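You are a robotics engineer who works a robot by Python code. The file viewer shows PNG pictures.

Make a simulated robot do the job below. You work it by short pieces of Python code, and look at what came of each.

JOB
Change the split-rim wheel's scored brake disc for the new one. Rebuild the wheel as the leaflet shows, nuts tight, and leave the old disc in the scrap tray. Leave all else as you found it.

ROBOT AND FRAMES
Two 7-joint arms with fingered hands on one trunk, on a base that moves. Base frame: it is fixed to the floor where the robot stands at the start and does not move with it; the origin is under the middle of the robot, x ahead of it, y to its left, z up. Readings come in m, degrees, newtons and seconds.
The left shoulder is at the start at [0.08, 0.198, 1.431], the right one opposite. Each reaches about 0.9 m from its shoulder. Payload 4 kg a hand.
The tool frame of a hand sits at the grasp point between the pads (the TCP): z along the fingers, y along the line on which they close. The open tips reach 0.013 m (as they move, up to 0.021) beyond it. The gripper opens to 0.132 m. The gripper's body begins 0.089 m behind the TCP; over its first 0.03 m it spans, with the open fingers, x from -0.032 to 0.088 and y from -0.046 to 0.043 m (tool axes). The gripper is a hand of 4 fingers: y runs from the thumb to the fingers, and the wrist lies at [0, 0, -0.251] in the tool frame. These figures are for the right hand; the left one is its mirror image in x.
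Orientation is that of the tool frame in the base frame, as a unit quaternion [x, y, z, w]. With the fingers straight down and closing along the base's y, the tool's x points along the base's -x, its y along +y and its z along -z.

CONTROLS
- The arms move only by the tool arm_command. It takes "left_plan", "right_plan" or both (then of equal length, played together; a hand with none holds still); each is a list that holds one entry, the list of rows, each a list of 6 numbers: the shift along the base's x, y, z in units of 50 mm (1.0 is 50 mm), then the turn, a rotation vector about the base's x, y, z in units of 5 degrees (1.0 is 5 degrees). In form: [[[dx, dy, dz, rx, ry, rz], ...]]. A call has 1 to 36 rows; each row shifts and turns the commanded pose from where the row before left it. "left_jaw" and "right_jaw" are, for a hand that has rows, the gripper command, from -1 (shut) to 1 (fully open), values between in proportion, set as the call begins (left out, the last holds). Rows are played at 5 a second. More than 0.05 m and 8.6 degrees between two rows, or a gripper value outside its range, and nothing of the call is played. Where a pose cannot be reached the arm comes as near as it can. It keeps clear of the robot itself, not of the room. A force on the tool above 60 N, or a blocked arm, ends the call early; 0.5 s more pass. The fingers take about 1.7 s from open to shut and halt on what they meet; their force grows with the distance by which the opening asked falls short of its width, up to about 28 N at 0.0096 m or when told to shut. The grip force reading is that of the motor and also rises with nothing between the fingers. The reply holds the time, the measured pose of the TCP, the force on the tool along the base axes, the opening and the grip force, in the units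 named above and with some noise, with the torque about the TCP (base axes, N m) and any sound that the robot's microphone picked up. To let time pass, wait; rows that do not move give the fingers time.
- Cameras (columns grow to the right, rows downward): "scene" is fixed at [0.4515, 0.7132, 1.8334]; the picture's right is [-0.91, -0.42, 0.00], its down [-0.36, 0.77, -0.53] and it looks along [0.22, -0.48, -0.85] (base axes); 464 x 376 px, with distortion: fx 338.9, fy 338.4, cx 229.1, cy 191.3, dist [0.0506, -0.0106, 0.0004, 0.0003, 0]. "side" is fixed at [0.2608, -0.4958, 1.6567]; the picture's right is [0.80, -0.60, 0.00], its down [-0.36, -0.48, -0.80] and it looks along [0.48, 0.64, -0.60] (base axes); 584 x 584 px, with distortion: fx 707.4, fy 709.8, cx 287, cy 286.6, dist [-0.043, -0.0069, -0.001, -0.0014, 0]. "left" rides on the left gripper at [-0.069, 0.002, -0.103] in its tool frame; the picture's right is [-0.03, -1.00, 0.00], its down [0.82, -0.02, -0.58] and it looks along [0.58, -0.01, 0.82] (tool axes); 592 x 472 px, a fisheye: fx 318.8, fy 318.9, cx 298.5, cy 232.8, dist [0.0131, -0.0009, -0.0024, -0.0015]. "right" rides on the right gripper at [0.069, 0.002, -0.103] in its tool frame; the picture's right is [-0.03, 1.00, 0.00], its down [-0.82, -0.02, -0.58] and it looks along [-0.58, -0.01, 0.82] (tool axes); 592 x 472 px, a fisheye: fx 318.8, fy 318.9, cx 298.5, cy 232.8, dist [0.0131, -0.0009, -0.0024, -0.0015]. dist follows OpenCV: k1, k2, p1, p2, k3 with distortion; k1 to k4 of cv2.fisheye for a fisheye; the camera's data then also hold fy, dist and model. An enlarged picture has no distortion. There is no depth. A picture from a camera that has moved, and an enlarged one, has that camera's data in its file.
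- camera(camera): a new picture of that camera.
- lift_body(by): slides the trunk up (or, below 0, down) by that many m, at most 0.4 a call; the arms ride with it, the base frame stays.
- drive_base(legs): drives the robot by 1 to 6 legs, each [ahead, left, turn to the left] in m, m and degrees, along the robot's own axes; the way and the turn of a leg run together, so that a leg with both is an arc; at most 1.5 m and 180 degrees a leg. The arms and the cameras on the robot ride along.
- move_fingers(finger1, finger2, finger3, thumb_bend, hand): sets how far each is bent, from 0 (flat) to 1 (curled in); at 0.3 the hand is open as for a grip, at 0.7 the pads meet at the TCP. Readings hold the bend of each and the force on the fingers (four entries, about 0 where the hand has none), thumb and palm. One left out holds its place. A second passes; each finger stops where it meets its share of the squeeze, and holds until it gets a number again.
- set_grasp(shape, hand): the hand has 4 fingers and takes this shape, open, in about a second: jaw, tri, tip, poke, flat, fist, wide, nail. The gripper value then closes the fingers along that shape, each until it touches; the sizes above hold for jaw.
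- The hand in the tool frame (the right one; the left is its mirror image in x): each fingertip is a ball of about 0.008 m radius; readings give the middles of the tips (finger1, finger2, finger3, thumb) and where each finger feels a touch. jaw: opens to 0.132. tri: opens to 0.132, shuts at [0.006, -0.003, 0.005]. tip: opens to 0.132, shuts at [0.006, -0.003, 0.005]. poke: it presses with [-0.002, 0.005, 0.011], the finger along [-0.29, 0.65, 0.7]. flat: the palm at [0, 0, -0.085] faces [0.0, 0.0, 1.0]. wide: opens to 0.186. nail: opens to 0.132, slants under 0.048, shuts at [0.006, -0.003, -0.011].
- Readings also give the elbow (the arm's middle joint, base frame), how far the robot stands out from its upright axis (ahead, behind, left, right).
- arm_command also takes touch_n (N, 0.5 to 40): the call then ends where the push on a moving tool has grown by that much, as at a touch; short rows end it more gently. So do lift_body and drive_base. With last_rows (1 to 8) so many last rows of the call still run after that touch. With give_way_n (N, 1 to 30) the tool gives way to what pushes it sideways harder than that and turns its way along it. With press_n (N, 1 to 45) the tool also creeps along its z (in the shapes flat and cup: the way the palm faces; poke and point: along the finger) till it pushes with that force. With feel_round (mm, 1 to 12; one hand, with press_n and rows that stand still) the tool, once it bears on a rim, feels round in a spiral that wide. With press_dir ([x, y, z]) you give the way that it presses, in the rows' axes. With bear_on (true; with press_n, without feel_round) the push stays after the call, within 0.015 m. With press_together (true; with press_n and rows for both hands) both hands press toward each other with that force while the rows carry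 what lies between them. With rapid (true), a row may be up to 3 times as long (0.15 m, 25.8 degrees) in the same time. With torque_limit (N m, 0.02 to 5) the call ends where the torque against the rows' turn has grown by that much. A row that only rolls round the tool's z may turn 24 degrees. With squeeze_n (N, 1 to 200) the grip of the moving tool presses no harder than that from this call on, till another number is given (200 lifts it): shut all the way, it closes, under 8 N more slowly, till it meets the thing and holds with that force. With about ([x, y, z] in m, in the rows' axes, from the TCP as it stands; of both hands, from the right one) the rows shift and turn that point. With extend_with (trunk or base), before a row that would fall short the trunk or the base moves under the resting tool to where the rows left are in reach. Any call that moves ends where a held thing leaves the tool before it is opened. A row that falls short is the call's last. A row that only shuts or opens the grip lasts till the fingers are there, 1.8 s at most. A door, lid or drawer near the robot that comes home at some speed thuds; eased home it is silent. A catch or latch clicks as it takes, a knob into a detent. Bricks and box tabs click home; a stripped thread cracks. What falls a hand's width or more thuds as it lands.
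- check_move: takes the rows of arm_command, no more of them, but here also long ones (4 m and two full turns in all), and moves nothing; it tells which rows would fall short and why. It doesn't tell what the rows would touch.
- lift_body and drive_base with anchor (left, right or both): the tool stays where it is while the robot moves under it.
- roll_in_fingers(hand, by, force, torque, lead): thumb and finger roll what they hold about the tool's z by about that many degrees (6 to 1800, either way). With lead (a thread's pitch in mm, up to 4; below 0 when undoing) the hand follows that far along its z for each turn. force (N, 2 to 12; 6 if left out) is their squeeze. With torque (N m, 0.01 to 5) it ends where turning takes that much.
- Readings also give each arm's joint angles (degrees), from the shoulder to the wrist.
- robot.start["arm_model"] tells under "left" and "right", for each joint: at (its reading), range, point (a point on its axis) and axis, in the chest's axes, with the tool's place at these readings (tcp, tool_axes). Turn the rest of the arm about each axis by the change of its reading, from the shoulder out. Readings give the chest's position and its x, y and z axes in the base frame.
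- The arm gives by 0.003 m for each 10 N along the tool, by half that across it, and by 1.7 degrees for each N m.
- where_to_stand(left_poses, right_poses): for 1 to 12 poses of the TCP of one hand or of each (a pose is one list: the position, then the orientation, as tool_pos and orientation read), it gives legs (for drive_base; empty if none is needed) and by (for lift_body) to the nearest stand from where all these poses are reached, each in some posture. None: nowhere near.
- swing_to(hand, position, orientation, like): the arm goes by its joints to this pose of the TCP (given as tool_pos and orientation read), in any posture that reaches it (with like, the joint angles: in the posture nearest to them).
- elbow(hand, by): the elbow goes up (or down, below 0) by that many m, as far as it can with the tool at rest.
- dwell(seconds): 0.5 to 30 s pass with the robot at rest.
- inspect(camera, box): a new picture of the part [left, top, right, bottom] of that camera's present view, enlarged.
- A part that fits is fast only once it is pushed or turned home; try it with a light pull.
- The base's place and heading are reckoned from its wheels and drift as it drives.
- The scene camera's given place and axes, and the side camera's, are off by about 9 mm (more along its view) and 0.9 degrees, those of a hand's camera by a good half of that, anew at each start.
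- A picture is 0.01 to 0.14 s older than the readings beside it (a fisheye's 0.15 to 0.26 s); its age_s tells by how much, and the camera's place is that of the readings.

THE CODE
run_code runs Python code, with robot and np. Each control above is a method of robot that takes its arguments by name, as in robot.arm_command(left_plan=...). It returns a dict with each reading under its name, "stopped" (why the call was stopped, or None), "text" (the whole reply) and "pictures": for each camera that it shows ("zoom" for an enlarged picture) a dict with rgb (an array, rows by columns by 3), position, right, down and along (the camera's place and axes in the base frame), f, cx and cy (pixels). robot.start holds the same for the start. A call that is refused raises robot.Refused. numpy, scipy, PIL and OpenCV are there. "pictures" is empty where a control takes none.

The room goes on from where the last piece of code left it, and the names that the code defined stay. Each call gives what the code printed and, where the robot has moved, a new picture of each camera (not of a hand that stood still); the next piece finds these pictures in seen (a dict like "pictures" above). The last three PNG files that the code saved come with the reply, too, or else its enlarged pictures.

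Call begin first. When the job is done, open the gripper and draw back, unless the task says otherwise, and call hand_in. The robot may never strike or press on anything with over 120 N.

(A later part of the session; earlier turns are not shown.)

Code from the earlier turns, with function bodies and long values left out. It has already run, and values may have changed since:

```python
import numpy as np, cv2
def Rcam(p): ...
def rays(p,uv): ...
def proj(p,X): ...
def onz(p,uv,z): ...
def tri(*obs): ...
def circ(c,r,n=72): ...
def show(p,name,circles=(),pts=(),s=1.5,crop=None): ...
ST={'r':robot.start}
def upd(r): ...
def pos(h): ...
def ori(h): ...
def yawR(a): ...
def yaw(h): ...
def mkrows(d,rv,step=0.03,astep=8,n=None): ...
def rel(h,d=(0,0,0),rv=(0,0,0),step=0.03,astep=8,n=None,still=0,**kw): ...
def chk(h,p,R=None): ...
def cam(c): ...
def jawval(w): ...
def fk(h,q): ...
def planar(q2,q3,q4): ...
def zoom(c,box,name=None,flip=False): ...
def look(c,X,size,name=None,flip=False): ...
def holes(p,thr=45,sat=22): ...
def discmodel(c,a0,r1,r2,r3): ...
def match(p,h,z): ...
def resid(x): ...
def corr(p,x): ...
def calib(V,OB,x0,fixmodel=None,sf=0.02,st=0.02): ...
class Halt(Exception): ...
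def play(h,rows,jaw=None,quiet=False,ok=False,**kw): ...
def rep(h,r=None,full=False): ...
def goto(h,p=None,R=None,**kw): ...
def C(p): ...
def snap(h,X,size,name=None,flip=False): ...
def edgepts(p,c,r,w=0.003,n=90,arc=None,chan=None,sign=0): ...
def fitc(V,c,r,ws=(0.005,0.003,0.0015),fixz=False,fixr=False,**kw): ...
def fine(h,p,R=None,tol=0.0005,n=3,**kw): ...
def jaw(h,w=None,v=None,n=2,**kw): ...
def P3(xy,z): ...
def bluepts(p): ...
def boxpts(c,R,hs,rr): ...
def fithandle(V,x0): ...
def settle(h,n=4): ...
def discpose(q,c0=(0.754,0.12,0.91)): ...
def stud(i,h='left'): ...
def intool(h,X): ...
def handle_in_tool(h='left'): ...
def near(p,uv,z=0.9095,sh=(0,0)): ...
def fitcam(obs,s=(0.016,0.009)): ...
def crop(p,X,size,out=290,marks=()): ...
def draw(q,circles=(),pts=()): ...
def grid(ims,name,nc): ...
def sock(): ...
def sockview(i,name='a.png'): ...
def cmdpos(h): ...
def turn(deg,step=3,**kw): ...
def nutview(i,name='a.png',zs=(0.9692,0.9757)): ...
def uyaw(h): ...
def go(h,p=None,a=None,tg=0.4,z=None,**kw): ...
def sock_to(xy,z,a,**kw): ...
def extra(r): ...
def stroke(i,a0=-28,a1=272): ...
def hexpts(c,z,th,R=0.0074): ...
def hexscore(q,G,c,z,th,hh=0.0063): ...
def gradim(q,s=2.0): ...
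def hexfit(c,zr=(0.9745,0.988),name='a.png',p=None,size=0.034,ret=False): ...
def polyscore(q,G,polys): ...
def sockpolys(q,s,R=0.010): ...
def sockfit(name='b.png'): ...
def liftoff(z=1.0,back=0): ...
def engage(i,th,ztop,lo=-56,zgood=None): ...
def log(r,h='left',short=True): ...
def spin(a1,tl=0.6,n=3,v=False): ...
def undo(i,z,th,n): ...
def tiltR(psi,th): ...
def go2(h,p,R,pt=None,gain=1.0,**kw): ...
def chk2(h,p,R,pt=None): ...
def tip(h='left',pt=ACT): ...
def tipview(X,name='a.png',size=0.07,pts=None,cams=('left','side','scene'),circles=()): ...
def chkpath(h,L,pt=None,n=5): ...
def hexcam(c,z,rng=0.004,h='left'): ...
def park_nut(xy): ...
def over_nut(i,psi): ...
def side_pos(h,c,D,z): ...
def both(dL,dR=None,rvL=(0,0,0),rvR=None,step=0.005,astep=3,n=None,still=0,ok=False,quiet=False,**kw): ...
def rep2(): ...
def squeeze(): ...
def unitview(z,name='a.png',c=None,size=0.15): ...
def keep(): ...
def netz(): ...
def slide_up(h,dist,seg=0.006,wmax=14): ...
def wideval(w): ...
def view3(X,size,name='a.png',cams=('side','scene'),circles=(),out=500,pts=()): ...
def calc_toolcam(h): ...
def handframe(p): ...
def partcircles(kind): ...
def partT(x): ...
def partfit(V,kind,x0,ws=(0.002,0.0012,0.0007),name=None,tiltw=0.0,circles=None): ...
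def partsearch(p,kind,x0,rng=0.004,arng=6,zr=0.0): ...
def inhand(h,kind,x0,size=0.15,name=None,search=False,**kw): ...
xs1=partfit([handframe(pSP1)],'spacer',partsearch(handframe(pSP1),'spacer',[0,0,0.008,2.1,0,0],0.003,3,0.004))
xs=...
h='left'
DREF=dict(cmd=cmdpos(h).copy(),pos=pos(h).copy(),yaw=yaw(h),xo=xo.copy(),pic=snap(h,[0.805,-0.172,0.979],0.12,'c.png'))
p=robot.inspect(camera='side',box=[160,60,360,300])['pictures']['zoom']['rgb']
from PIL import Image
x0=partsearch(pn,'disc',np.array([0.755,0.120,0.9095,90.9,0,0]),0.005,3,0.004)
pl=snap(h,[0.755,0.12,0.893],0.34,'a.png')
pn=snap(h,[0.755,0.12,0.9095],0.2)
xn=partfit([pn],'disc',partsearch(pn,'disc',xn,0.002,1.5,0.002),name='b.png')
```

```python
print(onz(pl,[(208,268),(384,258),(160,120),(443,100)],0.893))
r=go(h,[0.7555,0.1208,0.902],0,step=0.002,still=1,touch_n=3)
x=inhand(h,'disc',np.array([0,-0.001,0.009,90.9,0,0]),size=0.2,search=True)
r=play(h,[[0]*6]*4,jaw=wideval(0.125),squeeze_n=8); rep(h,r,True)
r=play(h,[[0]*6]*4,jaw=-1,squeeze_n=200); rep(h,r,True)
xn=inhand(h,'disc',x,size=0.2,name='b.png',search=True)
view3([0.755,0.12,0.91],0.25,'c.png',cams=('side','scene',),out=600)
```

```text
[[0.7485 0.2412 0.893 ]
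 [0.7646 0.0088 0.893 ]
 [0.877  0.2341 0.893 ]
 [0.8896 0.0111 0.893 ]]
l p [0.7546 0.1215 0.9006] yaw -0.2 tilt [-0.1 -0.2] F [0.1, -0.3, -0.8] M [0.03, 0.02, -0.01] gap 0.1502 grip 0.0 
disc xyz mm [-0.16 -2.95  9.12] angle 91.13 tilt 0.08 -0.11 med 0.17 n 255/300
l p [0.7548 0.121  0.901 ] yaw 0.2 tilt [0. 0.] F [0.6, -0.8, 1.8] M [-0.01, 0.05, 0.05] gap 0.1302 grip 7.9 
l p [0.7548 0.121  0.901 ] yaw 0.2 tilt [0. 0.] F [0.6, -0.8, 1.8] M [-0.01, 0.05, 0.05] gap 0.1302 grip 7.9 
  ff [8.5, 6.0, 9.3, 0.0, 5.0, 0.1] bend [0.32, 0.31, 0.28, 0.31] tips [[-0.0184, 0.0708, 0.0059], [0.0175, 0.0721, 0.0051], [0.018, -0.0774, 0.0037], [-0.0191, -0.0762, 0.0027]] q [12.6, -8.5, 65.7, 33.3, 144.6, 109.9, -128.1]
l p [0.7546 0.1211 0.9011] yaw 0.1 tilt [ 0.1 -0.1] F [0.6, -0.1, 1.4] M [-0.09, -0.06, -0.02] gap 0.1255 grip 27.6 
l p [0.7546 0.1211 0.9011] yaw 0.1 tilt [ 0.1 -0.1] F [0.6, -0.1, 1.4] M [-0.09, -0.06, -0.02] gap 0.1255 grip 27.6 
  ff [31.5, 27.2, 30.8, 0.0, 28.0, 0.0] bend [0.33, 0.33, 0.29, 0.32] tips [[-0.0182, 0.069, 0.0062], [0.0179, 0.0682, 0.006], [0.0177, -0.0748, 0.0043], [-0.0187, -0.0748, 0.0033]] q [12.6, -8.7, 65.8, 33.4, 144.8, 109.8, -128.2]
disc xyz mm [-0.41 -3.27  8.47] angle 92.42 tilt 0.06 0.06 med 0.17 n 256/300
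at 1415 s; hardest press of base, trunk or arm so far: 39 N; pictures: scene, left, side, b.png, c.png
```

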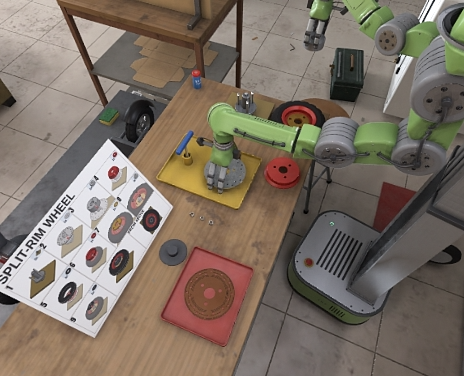

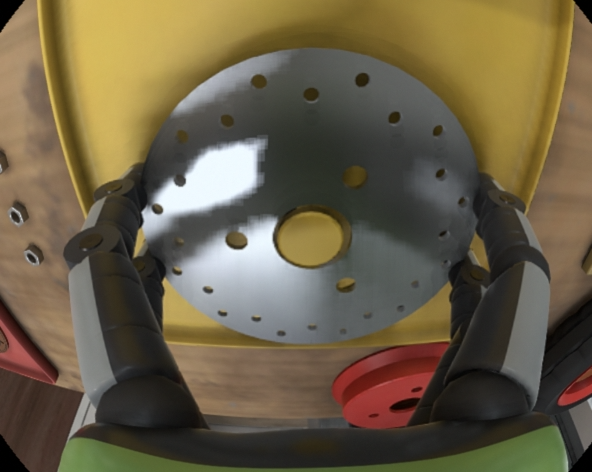

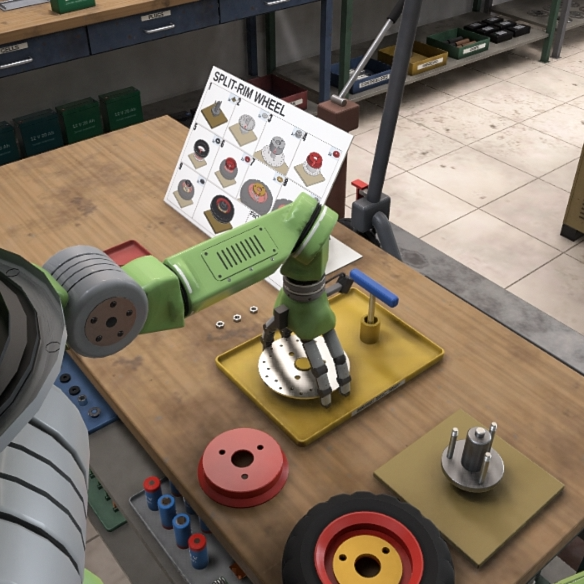

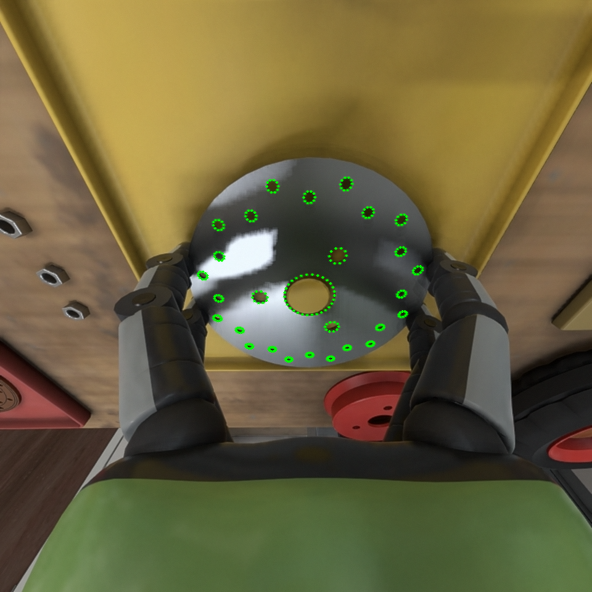

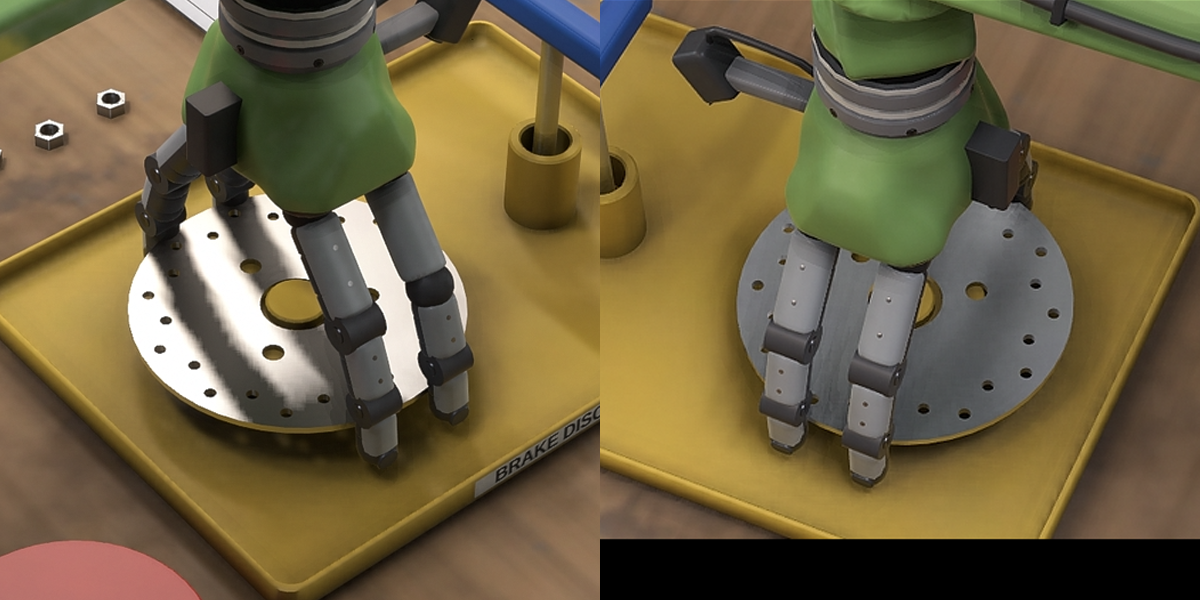

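```python
slide_up(h,0.012)
xn=inhand(h,'disc',xn,size=0.2)
r=go(h,z=0.95,step=0.004,still=1)
xn=inhand(h,'disc',xn,size=0.2)
r=go(h,[0.74,0.06,1.015],8,step=0.007,still=1)
xn=inhand(h,'disc',xn,size=0.2)
def Rz2(a): a=np.radians(a); return np.array([[np.cos(a),-np.sin(a)],[np.sin(a),np.cos(a)]])
DC=DREF['cmd'][:2]+Rz2(DREF['yaw'])@DREF['xo'][:2]
def disc_target(xn):
    a=2.2-(xn[3]-120); return DC-Rz2(a)@xn[:2],a
t,a=disc_target(xn); print(t,a)
if xn[2]>0.006:
    r=go(h,[t[0],t[1],1.015],a,step=0.007,still=2)
    xn=inhand(h,'disc',xn,size=0.2,name='b.png')
view3([0.805,-0.172,0.98],0.22,'c.png',cams=('side','scene',),out=600)
```

```text
z 0.9073 F [0.7, 0.6, -2.6] M [0.01, 0.03, 0.02]
   z 0.9141 F [0.1, -0.1, -3.5] M [0.0, 0.05, -0.02]
disc xyz mm [-0.57 -3.16  8.01] angle 92.46 tilt 0.16 0.85 med 0.21 n 216/300
l p [0.7551 0.1205 0.9497] yaw 0.1 tilt [0. 0.] F [0.0, -0.2, -3.3] M [0.05, 0.02, -0.02] gap 0.126 grip 28.1 
disc xyz mm [-0.3  -3.11  8.26] angle 92.43 tilt 0.24 0.62 med 0.19 n 249/300
l p [0.7414 0.0594 1.0142] yaw 7.9 tilt [-0.   0.3] F [-0.7, -0.1, -2.8] M [-0.01, -0.01, -0.01] gap 0.126 grip 27.9 
disc xyz mm [-0.41 -2.79  8.01] angle 92.43 tilt 0.29 0.77 med 0.18 n 227/300
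[ 0.8046 -0.1711] 29.771184492713484
l p [ 0.8038 -0.1731  1.0151] yaw 29.4 tilt [ 0.3 -0.1] F [0.3, 0.6, -3.3] M [0.01, -0.02, 0.04] gap 0.1261 grip 27.8 
disc xyz mm [-0.55 -2.63  7.71] angle 92.75 tilt 0.40 1.17 med 0.15 n 238/300
at 1434 s; hardest press of base, trunk or arm so far: 39 N; pictures: scene, left, side, b.png, c.png
```

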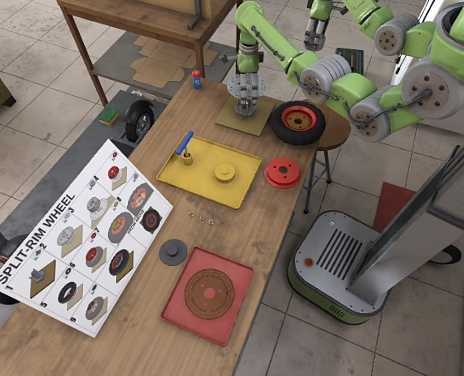

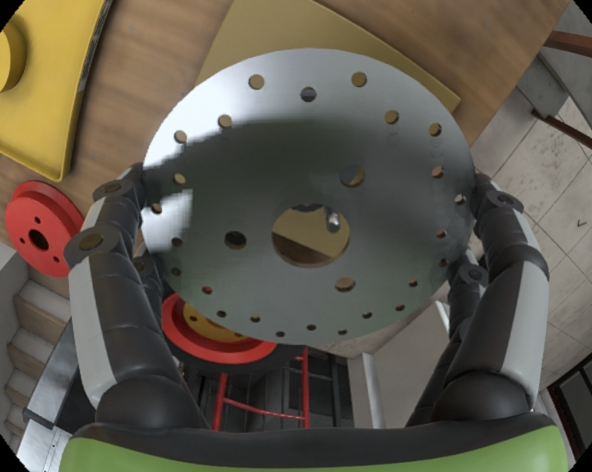

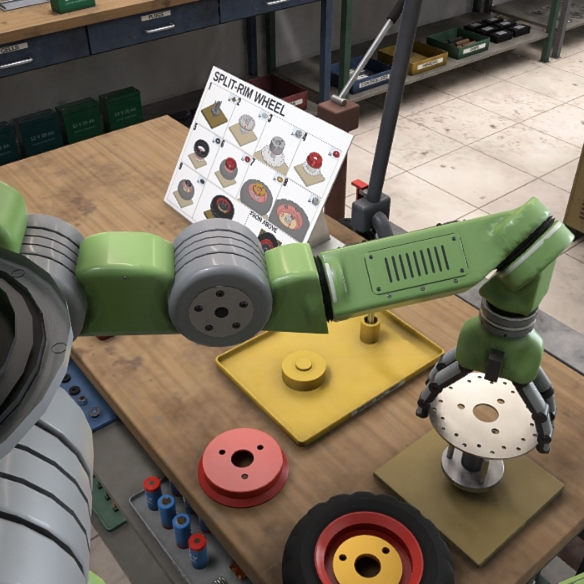

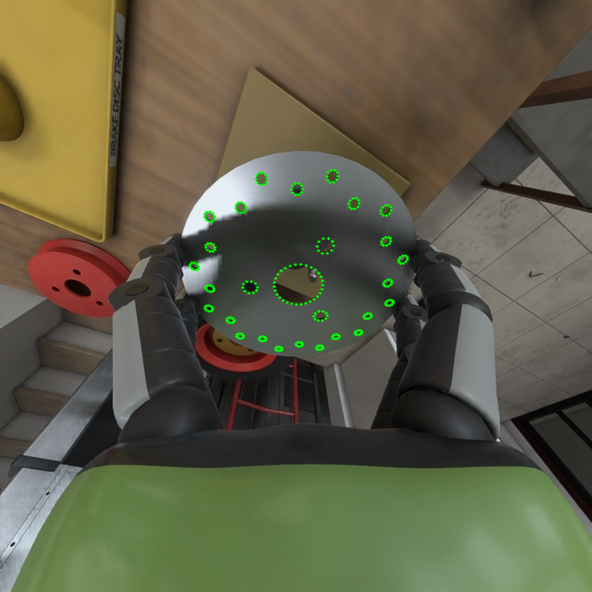

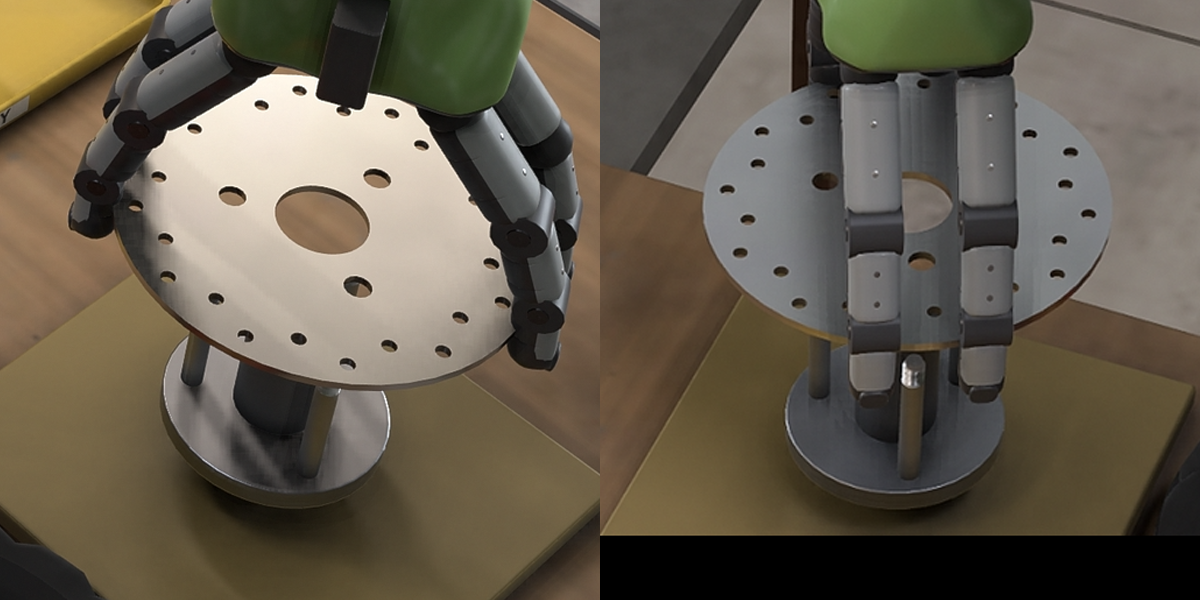

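```python
t,a=disc_target(xn); print(t,a,cmdpos(h))
r=go(h,[t[0],t[1],0.9795],a,step=0.003,still=2,touch_n=3)
xn=inhand(h,'disc',xn,size=0.2)
pa=snap(h,[0.805,-0.172,0.982],0.10,'b.png')
ps=snap('side',[0.805,-0.172,0.982],0.16)
xw=partfit([ps],'disc',partsearch(ps,'disc',np.array([0.8047,-0.1725,0.986,2.2,0,0]),0.003,1.5,0.002))
view3([0.805,-0.172,0.98],0.12,'c.png',cams=('side','scene',),out=600)
```

```text
[ 0.8048 -0.1711] 29.448881471307683 [ 0.8032 -0.1715  1.015 ]
l p [ 0.8032 -0.1715  0.9792] yaw 29.5 tilt [-0.3 -0.1] F [0.0, 0.6, -3.6] M [-0.01, 0.02, -0.03] gap 0.1261 grip 28.3 
disc xyz mm [-0.52 -2.6   7.73] angle 92.78 tilt 0.66 1.11 med 0.14 n 250/300
disc xyz mm [ 804.53 -172.73  987.53] angle 2.83 tilt -0.29 1.82 med 0.05 n 254/300
at 1437 s; hardest press of base, trunk or arm so far: 39 N; pictures: scene, left, side, b.png, c.png
```

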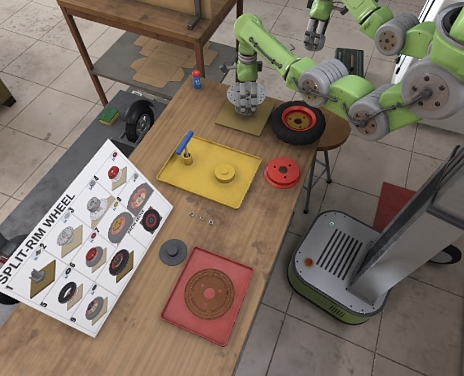

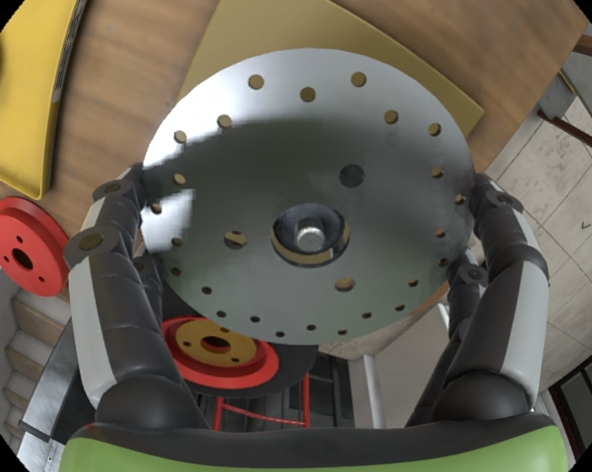

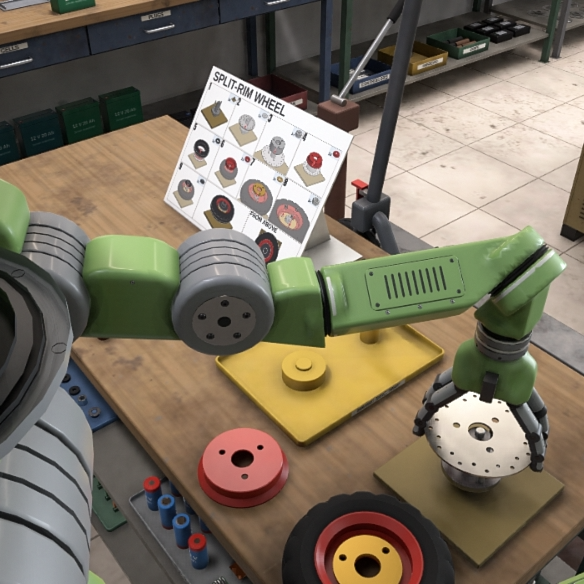

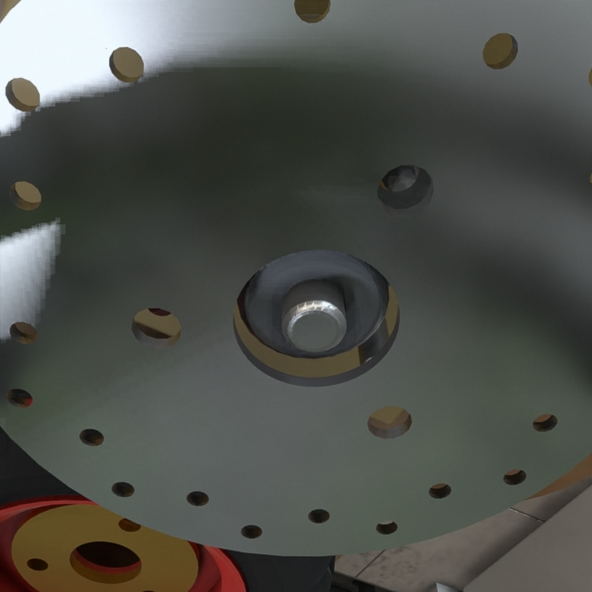

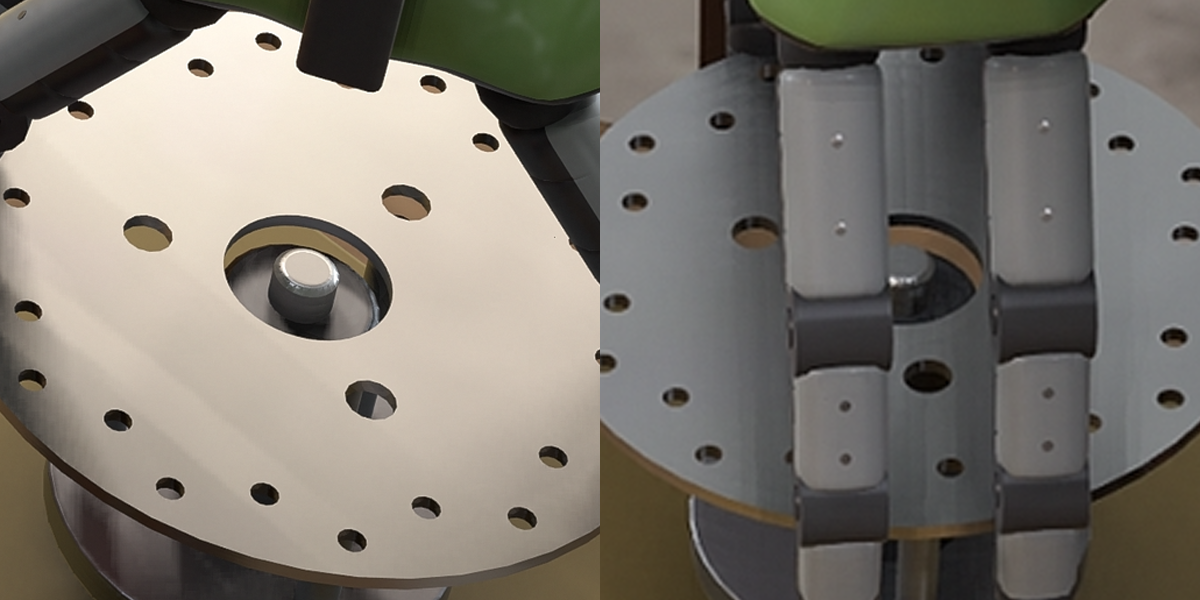

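```python
r=rel(h,(0.0003,0.0003,0),(0.2,-1.1,-0.2),still=1)
r=rel(h,(0,0,-0.016),step=0.001,touch_n=2.5,still=1); print(r['stopped'])
xn=inhand(h,'disc',xn,size=0.2)
pa=snap(h,[0.805,-0.172,0.975],0.10,'b.png')
view3([0.805,-0.172,0.975],0.12,'c.png',cams=('side','scene',),out=600)
```

```text
l p [ 0.8033 -0.1715  0.9791] yaw 29.5 tilt [0.8 0.1] F [0.1, 0.7, -2.8] M [0.01, -0.02, 0.04] gap 0.1262 grip 27.5 
l p [ 0.8055 -0.172   0.9629] yaw 29.5 tilt [0.8 0.1] F [1.5, -0.6, -3.3] M [0.02, -0.01, -0.01] gap 0.1252 grip 27.7 
None
disc xyz mm [-0.51 -2.33  7.85] angle 92.82 tilt 0.76 1.22 med 0.13 n 223/300
at 1442 s; hardest press of base, trunk or arm so far: 39 N; pictures: scene, left, side, b.png, c.png
```

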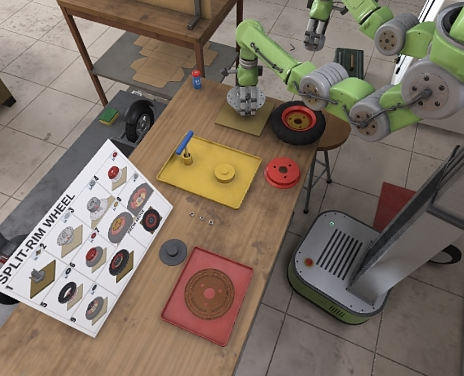

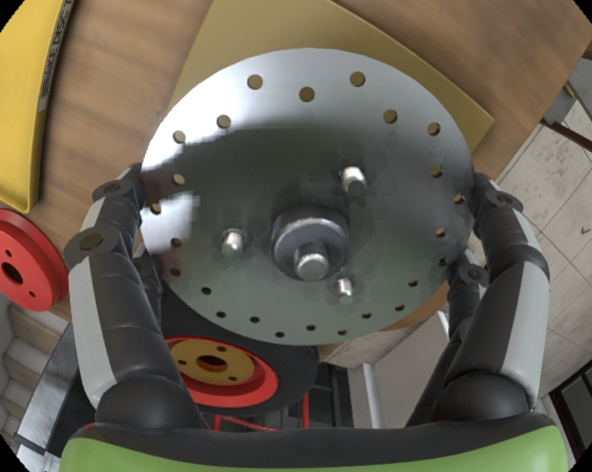

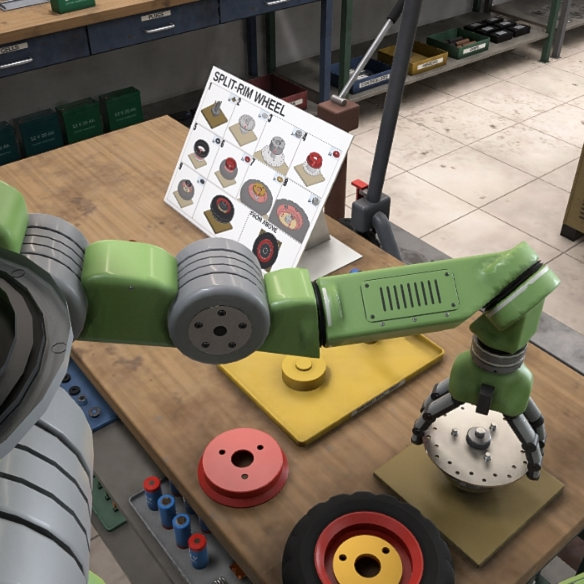

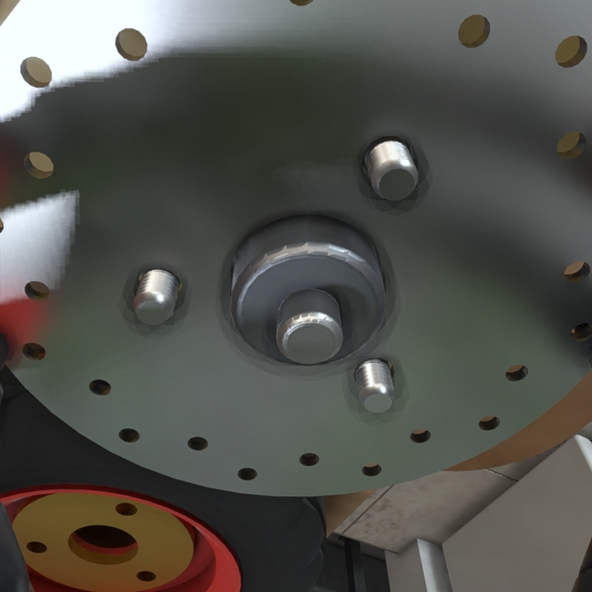

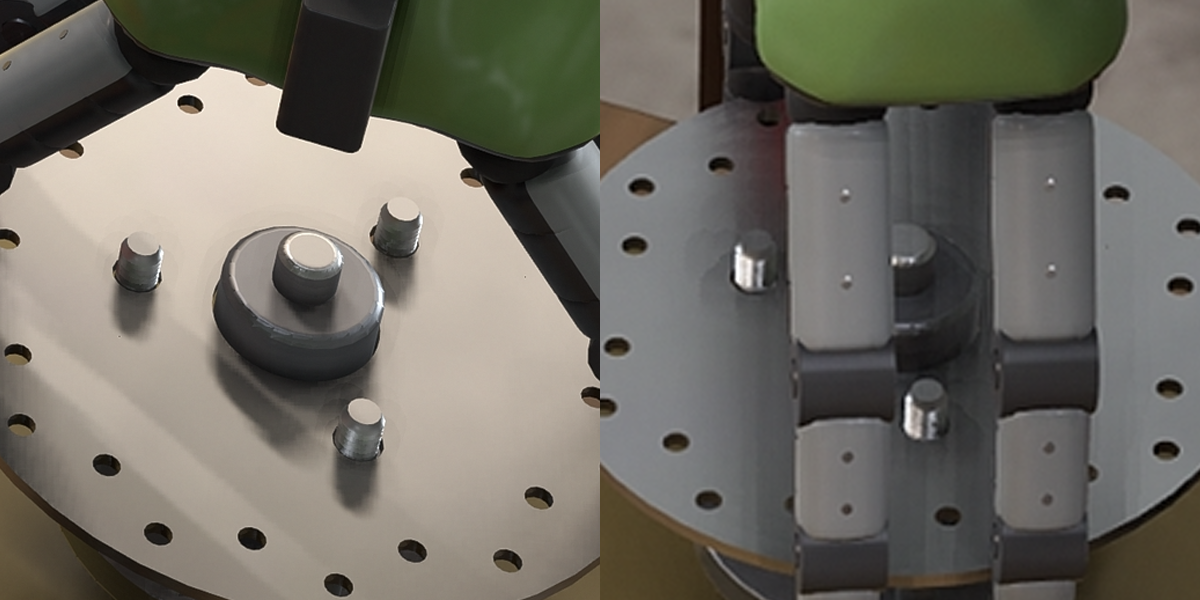

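```python
def slide_down(h,zend,seg=0.008,tn=4,step=0.0015):
    for k in range(20):
        F=np.array(ST['r'][h+'_wrist_force']); d=np.clip(F[:2]/2300*0.7,-0.001,0.001)*(np.abs(F[:2])>1.2)
        dz=max(-seg,zend-cmdpos(h)[2])
        if dz>-0.0005: return None
        r=rel(h,(d[0],d[1],dz),step=step,still=1,quiet=True,touch_n=tn); print('   z %.4f'%pos(h)[2],'F',r[h+'_wrist_force'],'M',r[h+'_moment'],'STOP' if r['stopped'] else '')
        if r['stopped']: return r
r=slide_down(h,0.916)
r=robot.dwell(seconds=0.6); upd(r); rep(h,r,True)
xn=inhand(h,'disc',xn,size=0.2)
view3([0.805,-0.172,0.93],0.2,'c.png',cams=('side','scene',),out=600)
```

```text
z 0.9551 F [-3.0, -0.4, -2.3] M [-0.02, 0.01, -0.02] 
   z 0.9465 F [-0.2, 1.1, -3.4] M [0.03, -0.01, -0.01] 
   z 0.9380 F [-0.1, 0.2, -3.0] M [-0.01, -0.01, 0.01] 
   z 0.9312 F [0.4, 0.7, -3.1] M [0.01, 0.04, -0.02] 
   z 0.9235 F [-0.1, -0.2, -3.3] M [0.04, 0.01, -0.01] 
   z 0.9215 F [0.2, -0.6, -0.9] M [-0.04, -0.06, -0.01] STOP
l p [ 0.8041 -0.1707  0.9215] yaw 29.4 tilt [1.1 0. ] F [0.6, 0.0, -1.8] M [0.01, -0.08, 0.03] gap 0.1255 grip 28.3 
  ff [35.2, 24.6, 35.3, 0.1, 24.9, 0.1] bend [0.33, 0.32, 0.3, 0.32] tips [[-0.0174, 0.0696, 0.0057], [0.0173, 0.0693, 0.0051], [0.0178, -0.0742, 0.0044], [-0.0185, -0.0746, 0.0041]] q [-19.3, 31.4, 28.7, 28.2, 146.0, 105.6, -64.7]
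disc xyz mm [-0.5  -2.59  7.6 ] angle 93.08 tilt 0.68 1.23 med 0.19 n 213/300
at 1454 s; hardest press of base, trunk or arm so far: 39 N; pictures: scene, left, side, c.png
```

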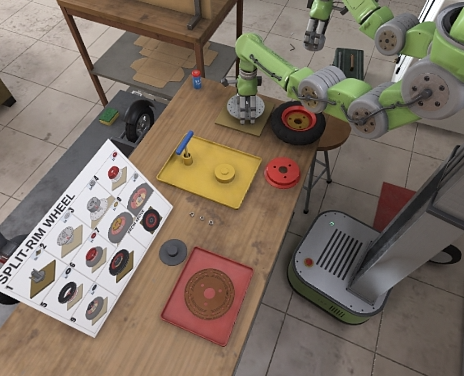

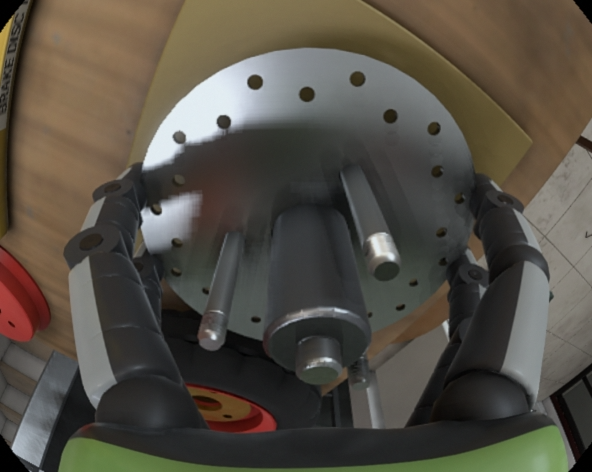

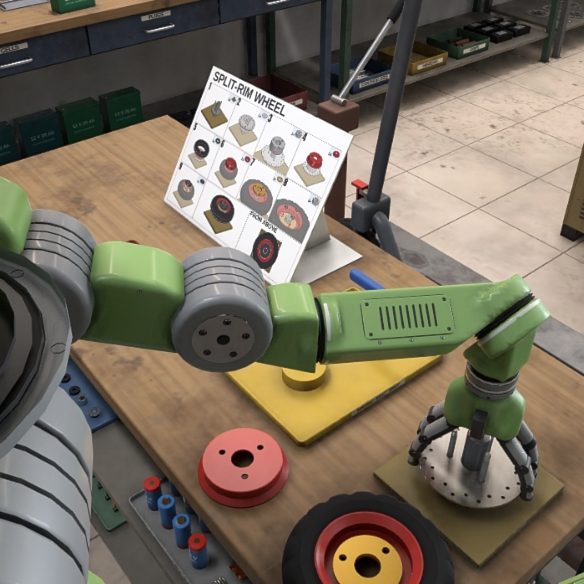

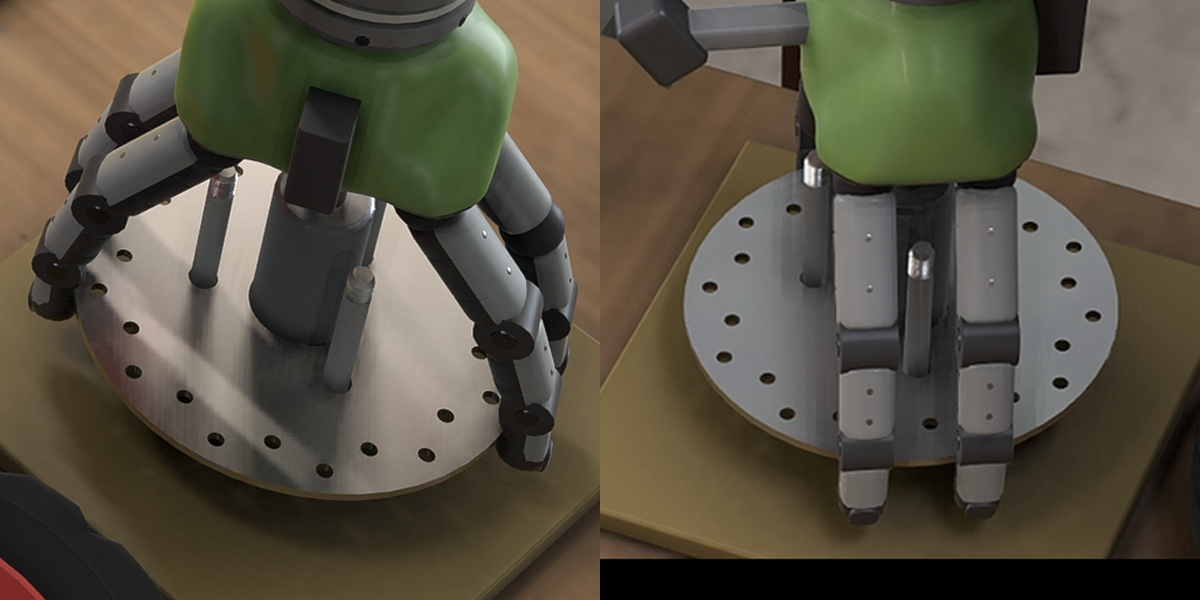

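```python
r=rel(h,(0,0,-0.0006),still=1)
r=play(h,[[0]*6]*4,jaw=wideval(0.152))
r=go(h,z=1.03,step=0.015)
r=go(h,[0.72,0.14,1.06],20,step=0.025,still=1)
ps=snap('side',[0.805,-0.172,0.928],0.18); pc=snap('scene',[0.805,-0.172,0.928],0.18)
xw=partfit([ps,pc],'disc',partsearch(ps,'disc',np.array([0.8047,-0.1725,0.928,2.2,0,0]),0.002,1.5,0.002),name='a.png')
xs=inhand('right','spacer',xs,name='b.png'); rep('right',None,True)
```

```text
l p [ 0.804  -0.1706  0.9215] yaw 29.4 tilt [1.1 0. ] F [0.0, 0.0, -2.3] M [-0.05, -0.06, 0.03] gap 0.1255 grip 27.9 
l p [ 0.8032 -0.1704  0.9204] yaw 29.4 tilt [1.1 0. ] F [-0.4, -0.4, 0.6] M [-0.02, -0.03, 0.01] gap 0.1519 grip 0.1 
l p [ 0.8047 -0.1723  1.0314] yaw 29.5 tilt [0.7 0.1] F [0.2, 1.2, -0.1] M [0.0, 0.02, -0.02] gap 0.1519 grip 0.0 
l p [0.7207 0.14   1.0605] yaw 19.9 tilt [0.1 0.1] F [-0.1, 0.0, 0.2] M [0.01, -0.01, -0.03] gap 0.1519 grip 0.2 
Traceback (most recent call last):
  File "code121", line 6, in <module>
    xw=partfit([ps,pc],'disc',partsearch(ps,'disc',np.array([0.8047,-0.1725,0.928,2.2,0,0]),0.002,1.5,0.002),name='a.png')
  File "code102", line 51, in partfit
    if name: grid(ST['ims'],name,len(V))
             ~~~~^^^^^^^^^^^^^^^^^^^^^^^
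  File "code45", line 36, in grid
    rows=[np.hstack(ims[i:i+nc]) for i in range(0,len(ims),nc)]; Image.fromarray(np.vstack(rows)).save(name)
          ~~~~~~~~~^^^^^^^^^^^^^
ValueError: all the input array dimensions except for the concatenation axis must match exactly, but along dimension 0, the array at index 0 has size 584 and the array at index 1 has size 380
at 1463 s; hardest press of base, trunk or arm so far: 39 N; pictures: scene, left, side, 2367_zoom.png, 2369_zoom.png
```

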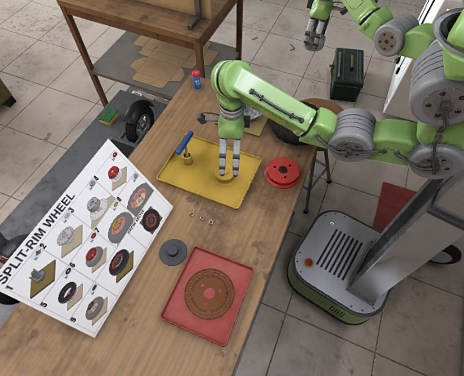

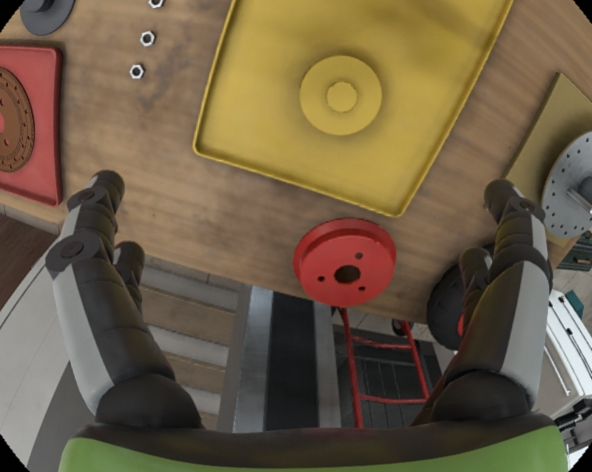

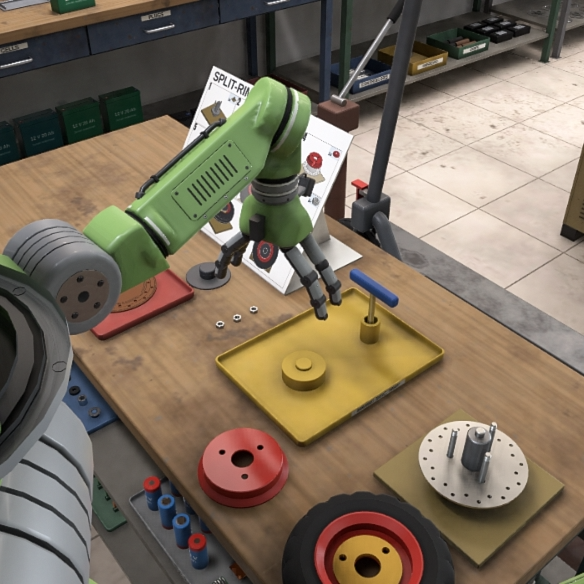

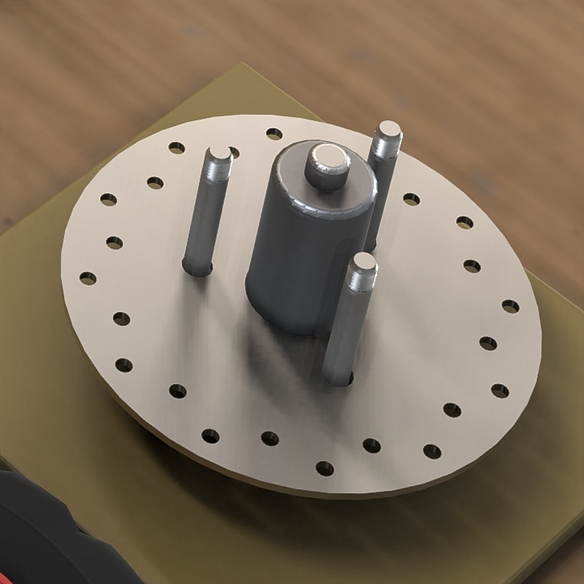

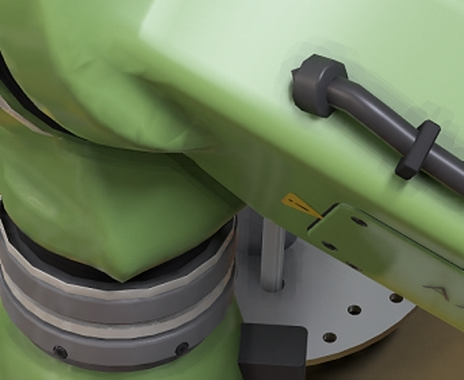

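```python
r=go('left',[0.66,0.36,1.06],20,step=0.025,still=1)
ps=snap('side',[0.805,-0.172,0.928],0.18); pc=snap('scene',[0.805,-0.172,0.928],0.18)
xw=partfit([ps],'disc',partsearch(ps,'disc',np.array([0.8047,-0.1725,0.928,2.2,0,0]),0.002,1.5,0.002),name='a.png')
xw=partfit([ps,pc],'disc',xw)
h='right'
xs=inhand(h,'spacer',xs,name='b.png'); rep(h,None,True)
print(xs1)
```

```text
l p [0.6596 0.3606 1.0603] yaw 19.9 tilt [0.1 0.1] F [0.2, -0.2, -0.5] M [-0.01, 0.01, -0.01] gap 0.1519 grip 0.0 
disc xyz mm [ 803.94 -172.97  929.5 ] angle 3.19 tilt -0.25 0.20 med 0.05 n 258/300
disc xyz mm [ 804.82 -172.59  928.6 ] angle 3.12 tilt -0.06 0.03 med 0.14 n 516/600
spacer xyz mm [ 0.07 -1.59  1.7 ] angle 0.07 tilt 0.09 0.27 med 0.09 n 102/108
r p [ 0.6645 -0.4981  1.0414] yaw 0.1 tilt [0.3 0.1] F [0.9, 0.0, -2.9] M [0.03, -0.01, -0.02] gap 0.0643 grip 28.2 
  ff [28.5, 28.7, 27.9, 0.0, 28.0, 0.0] bend [0.51, 0.51, 0.5, 0.5] tips [[0.0183, 0.0384, 0.0047], [-0.0179, 0.0391, 0.0052], [-0.0175, -0.0413, 0.0044], [0.0198, -0.0417, 0.0052]] q [16.9, 3.2, 61.9, 50.6, 114.3, 155.0, -2.8]
[ 0.0004 -0.0013  0.0084  1.6028  0.0948  0.0022]
at 1467 s; hardest press of base, trunk or arm so far: 39 N; pictures: scene, left, side, a.png, b.png
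```

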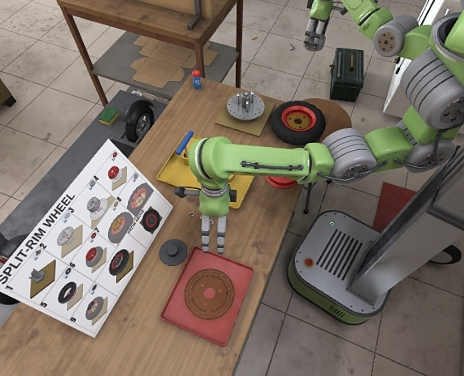

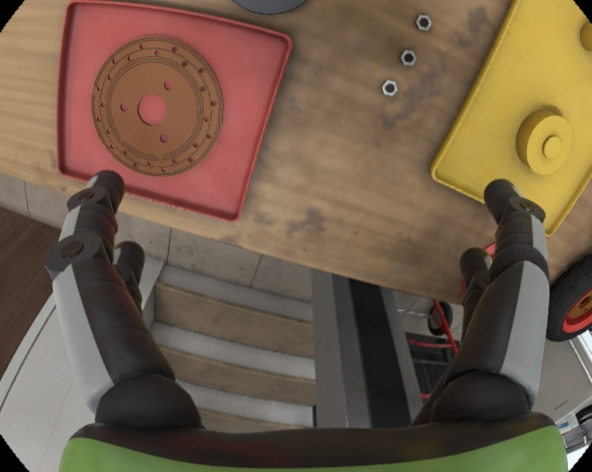

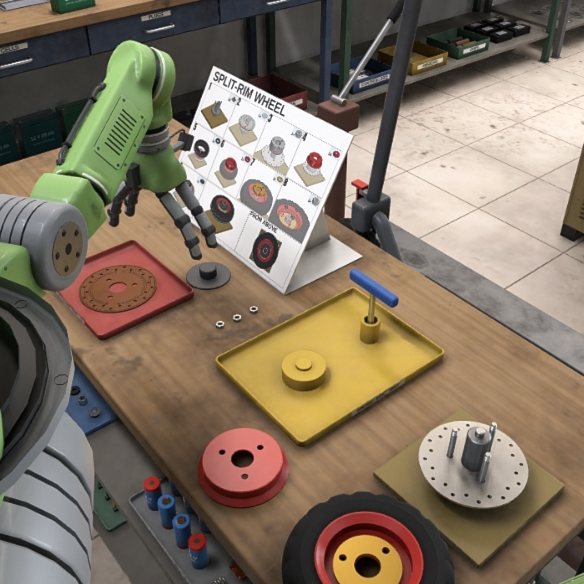

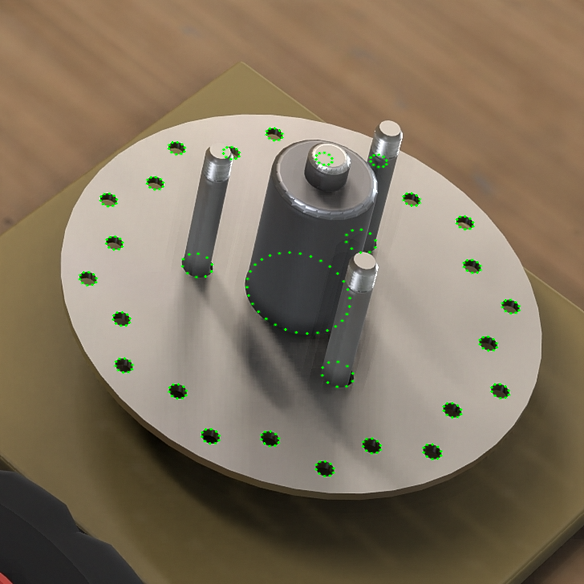

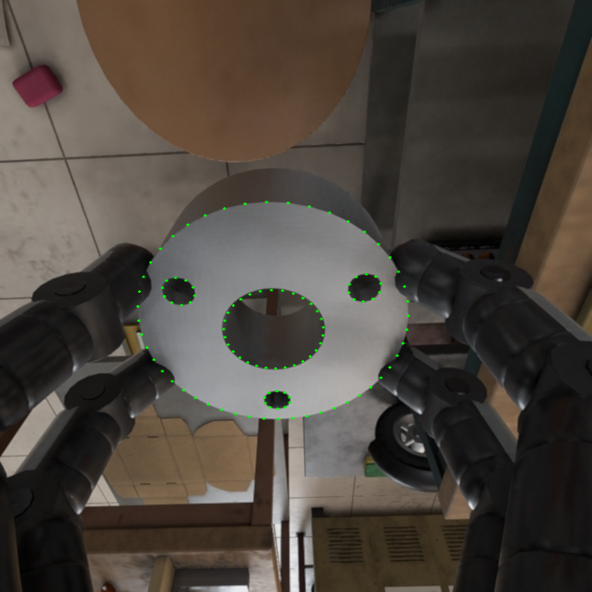

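```python
for P in ([0.675,-0.44,1.04],[0.69,-0.36,1.04],[0.715,-0.27,1.04],[0.76,-0.22,1.035]):
    r=go(h,P,0.5,step=0.003,still=1)
    xs=inhand(h,'spacer',xs)
    if xs[2]<0: print('slip'); break
def spacer_target(xs):
    a=1.9-xs[3]; c=np.array([0.8048,-0.1725])+xs1[:2]; return c-Rz2(a)@xs[:2],a
t,a=spacer_target(xs); print(t,a)
if xs[2]>0:
    r=go(h,[t[0],t[1],1.028],a,step=0.003,still=2)
    xs=inhand(h,'spacer',xs,name='b.png')
view3([0.805,-0.172,0.985],0.16,'c.png',cams=('side','scene',),out=600)
```

```text
r p [ 0.6761 -0.4408  1.0404] yaw 0.7 tilt [0.1 0.2] F [-0.1, 0.1, -3.0] M [0.01, 0.0, 0.01] gap 0.0643 grip 28.2 
spacer xyz mm [ 0.04 -1.58  1.68] angle 0.12 tilt 0.14 0.19 med 0.09 n 105/108
r p [ 0.6898 -0.3606  1.0396] yaw 0.1 tilt [-0.   0.1] F [0.3, -0.4, -3.2] M [0.0, -0.03, -0.03] gap 0.0643 grip 28.6 
spacer xyz mm [ 0.05 -1.62  1.66] angle 0.09 tilt 0.15 0.14 med 0.08 n 103/108
r p [ 0.7149 -0.2713  1.0412] yaw 0.5 tilt [-0.   0.1] F [0.1, -0.2, -3.2] M [0.03, 0.0, 0.01] gap 0.0642 grip 28.1 
spacer xyz mm [ 0.18 -1.57  1.65] angle 0.25 tilt 0.07 0.07 med 0.09 n 102/108
r p [ 0.7596 -0.2187  1.0353] yaw 0.5 tilt [-0.   0.1] F [0.4, 0.5, -2.7] M [0.01, 0.01, -0.02] gap 0.0642 grip 28.1 
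spacer xyz mm [ 0.19 -1.58  1.63] angle 0.20 tilt 0.10 0.14 med 0.07 n 103/108
[ 0.8049 -0.1723] 1.7034310612819215
r p [ 0.8042 -0.1715  1.0293] yaw 1.6 tilt [0.1 0.1] F [0.5, 0.0, -3.8] M [0.01, -0.02, 0.01] gap 0.0642 grip 28.5 
spacer xyz mm [ 0.14 -1.62  1.66] angle 0.17 tilt 0.12 0.23 med 0.08 n 106/108
at 1498 s; hardest press of base, trunk or arm so far: 39 N; pictures: scene, right, side, b.png, c.png
```

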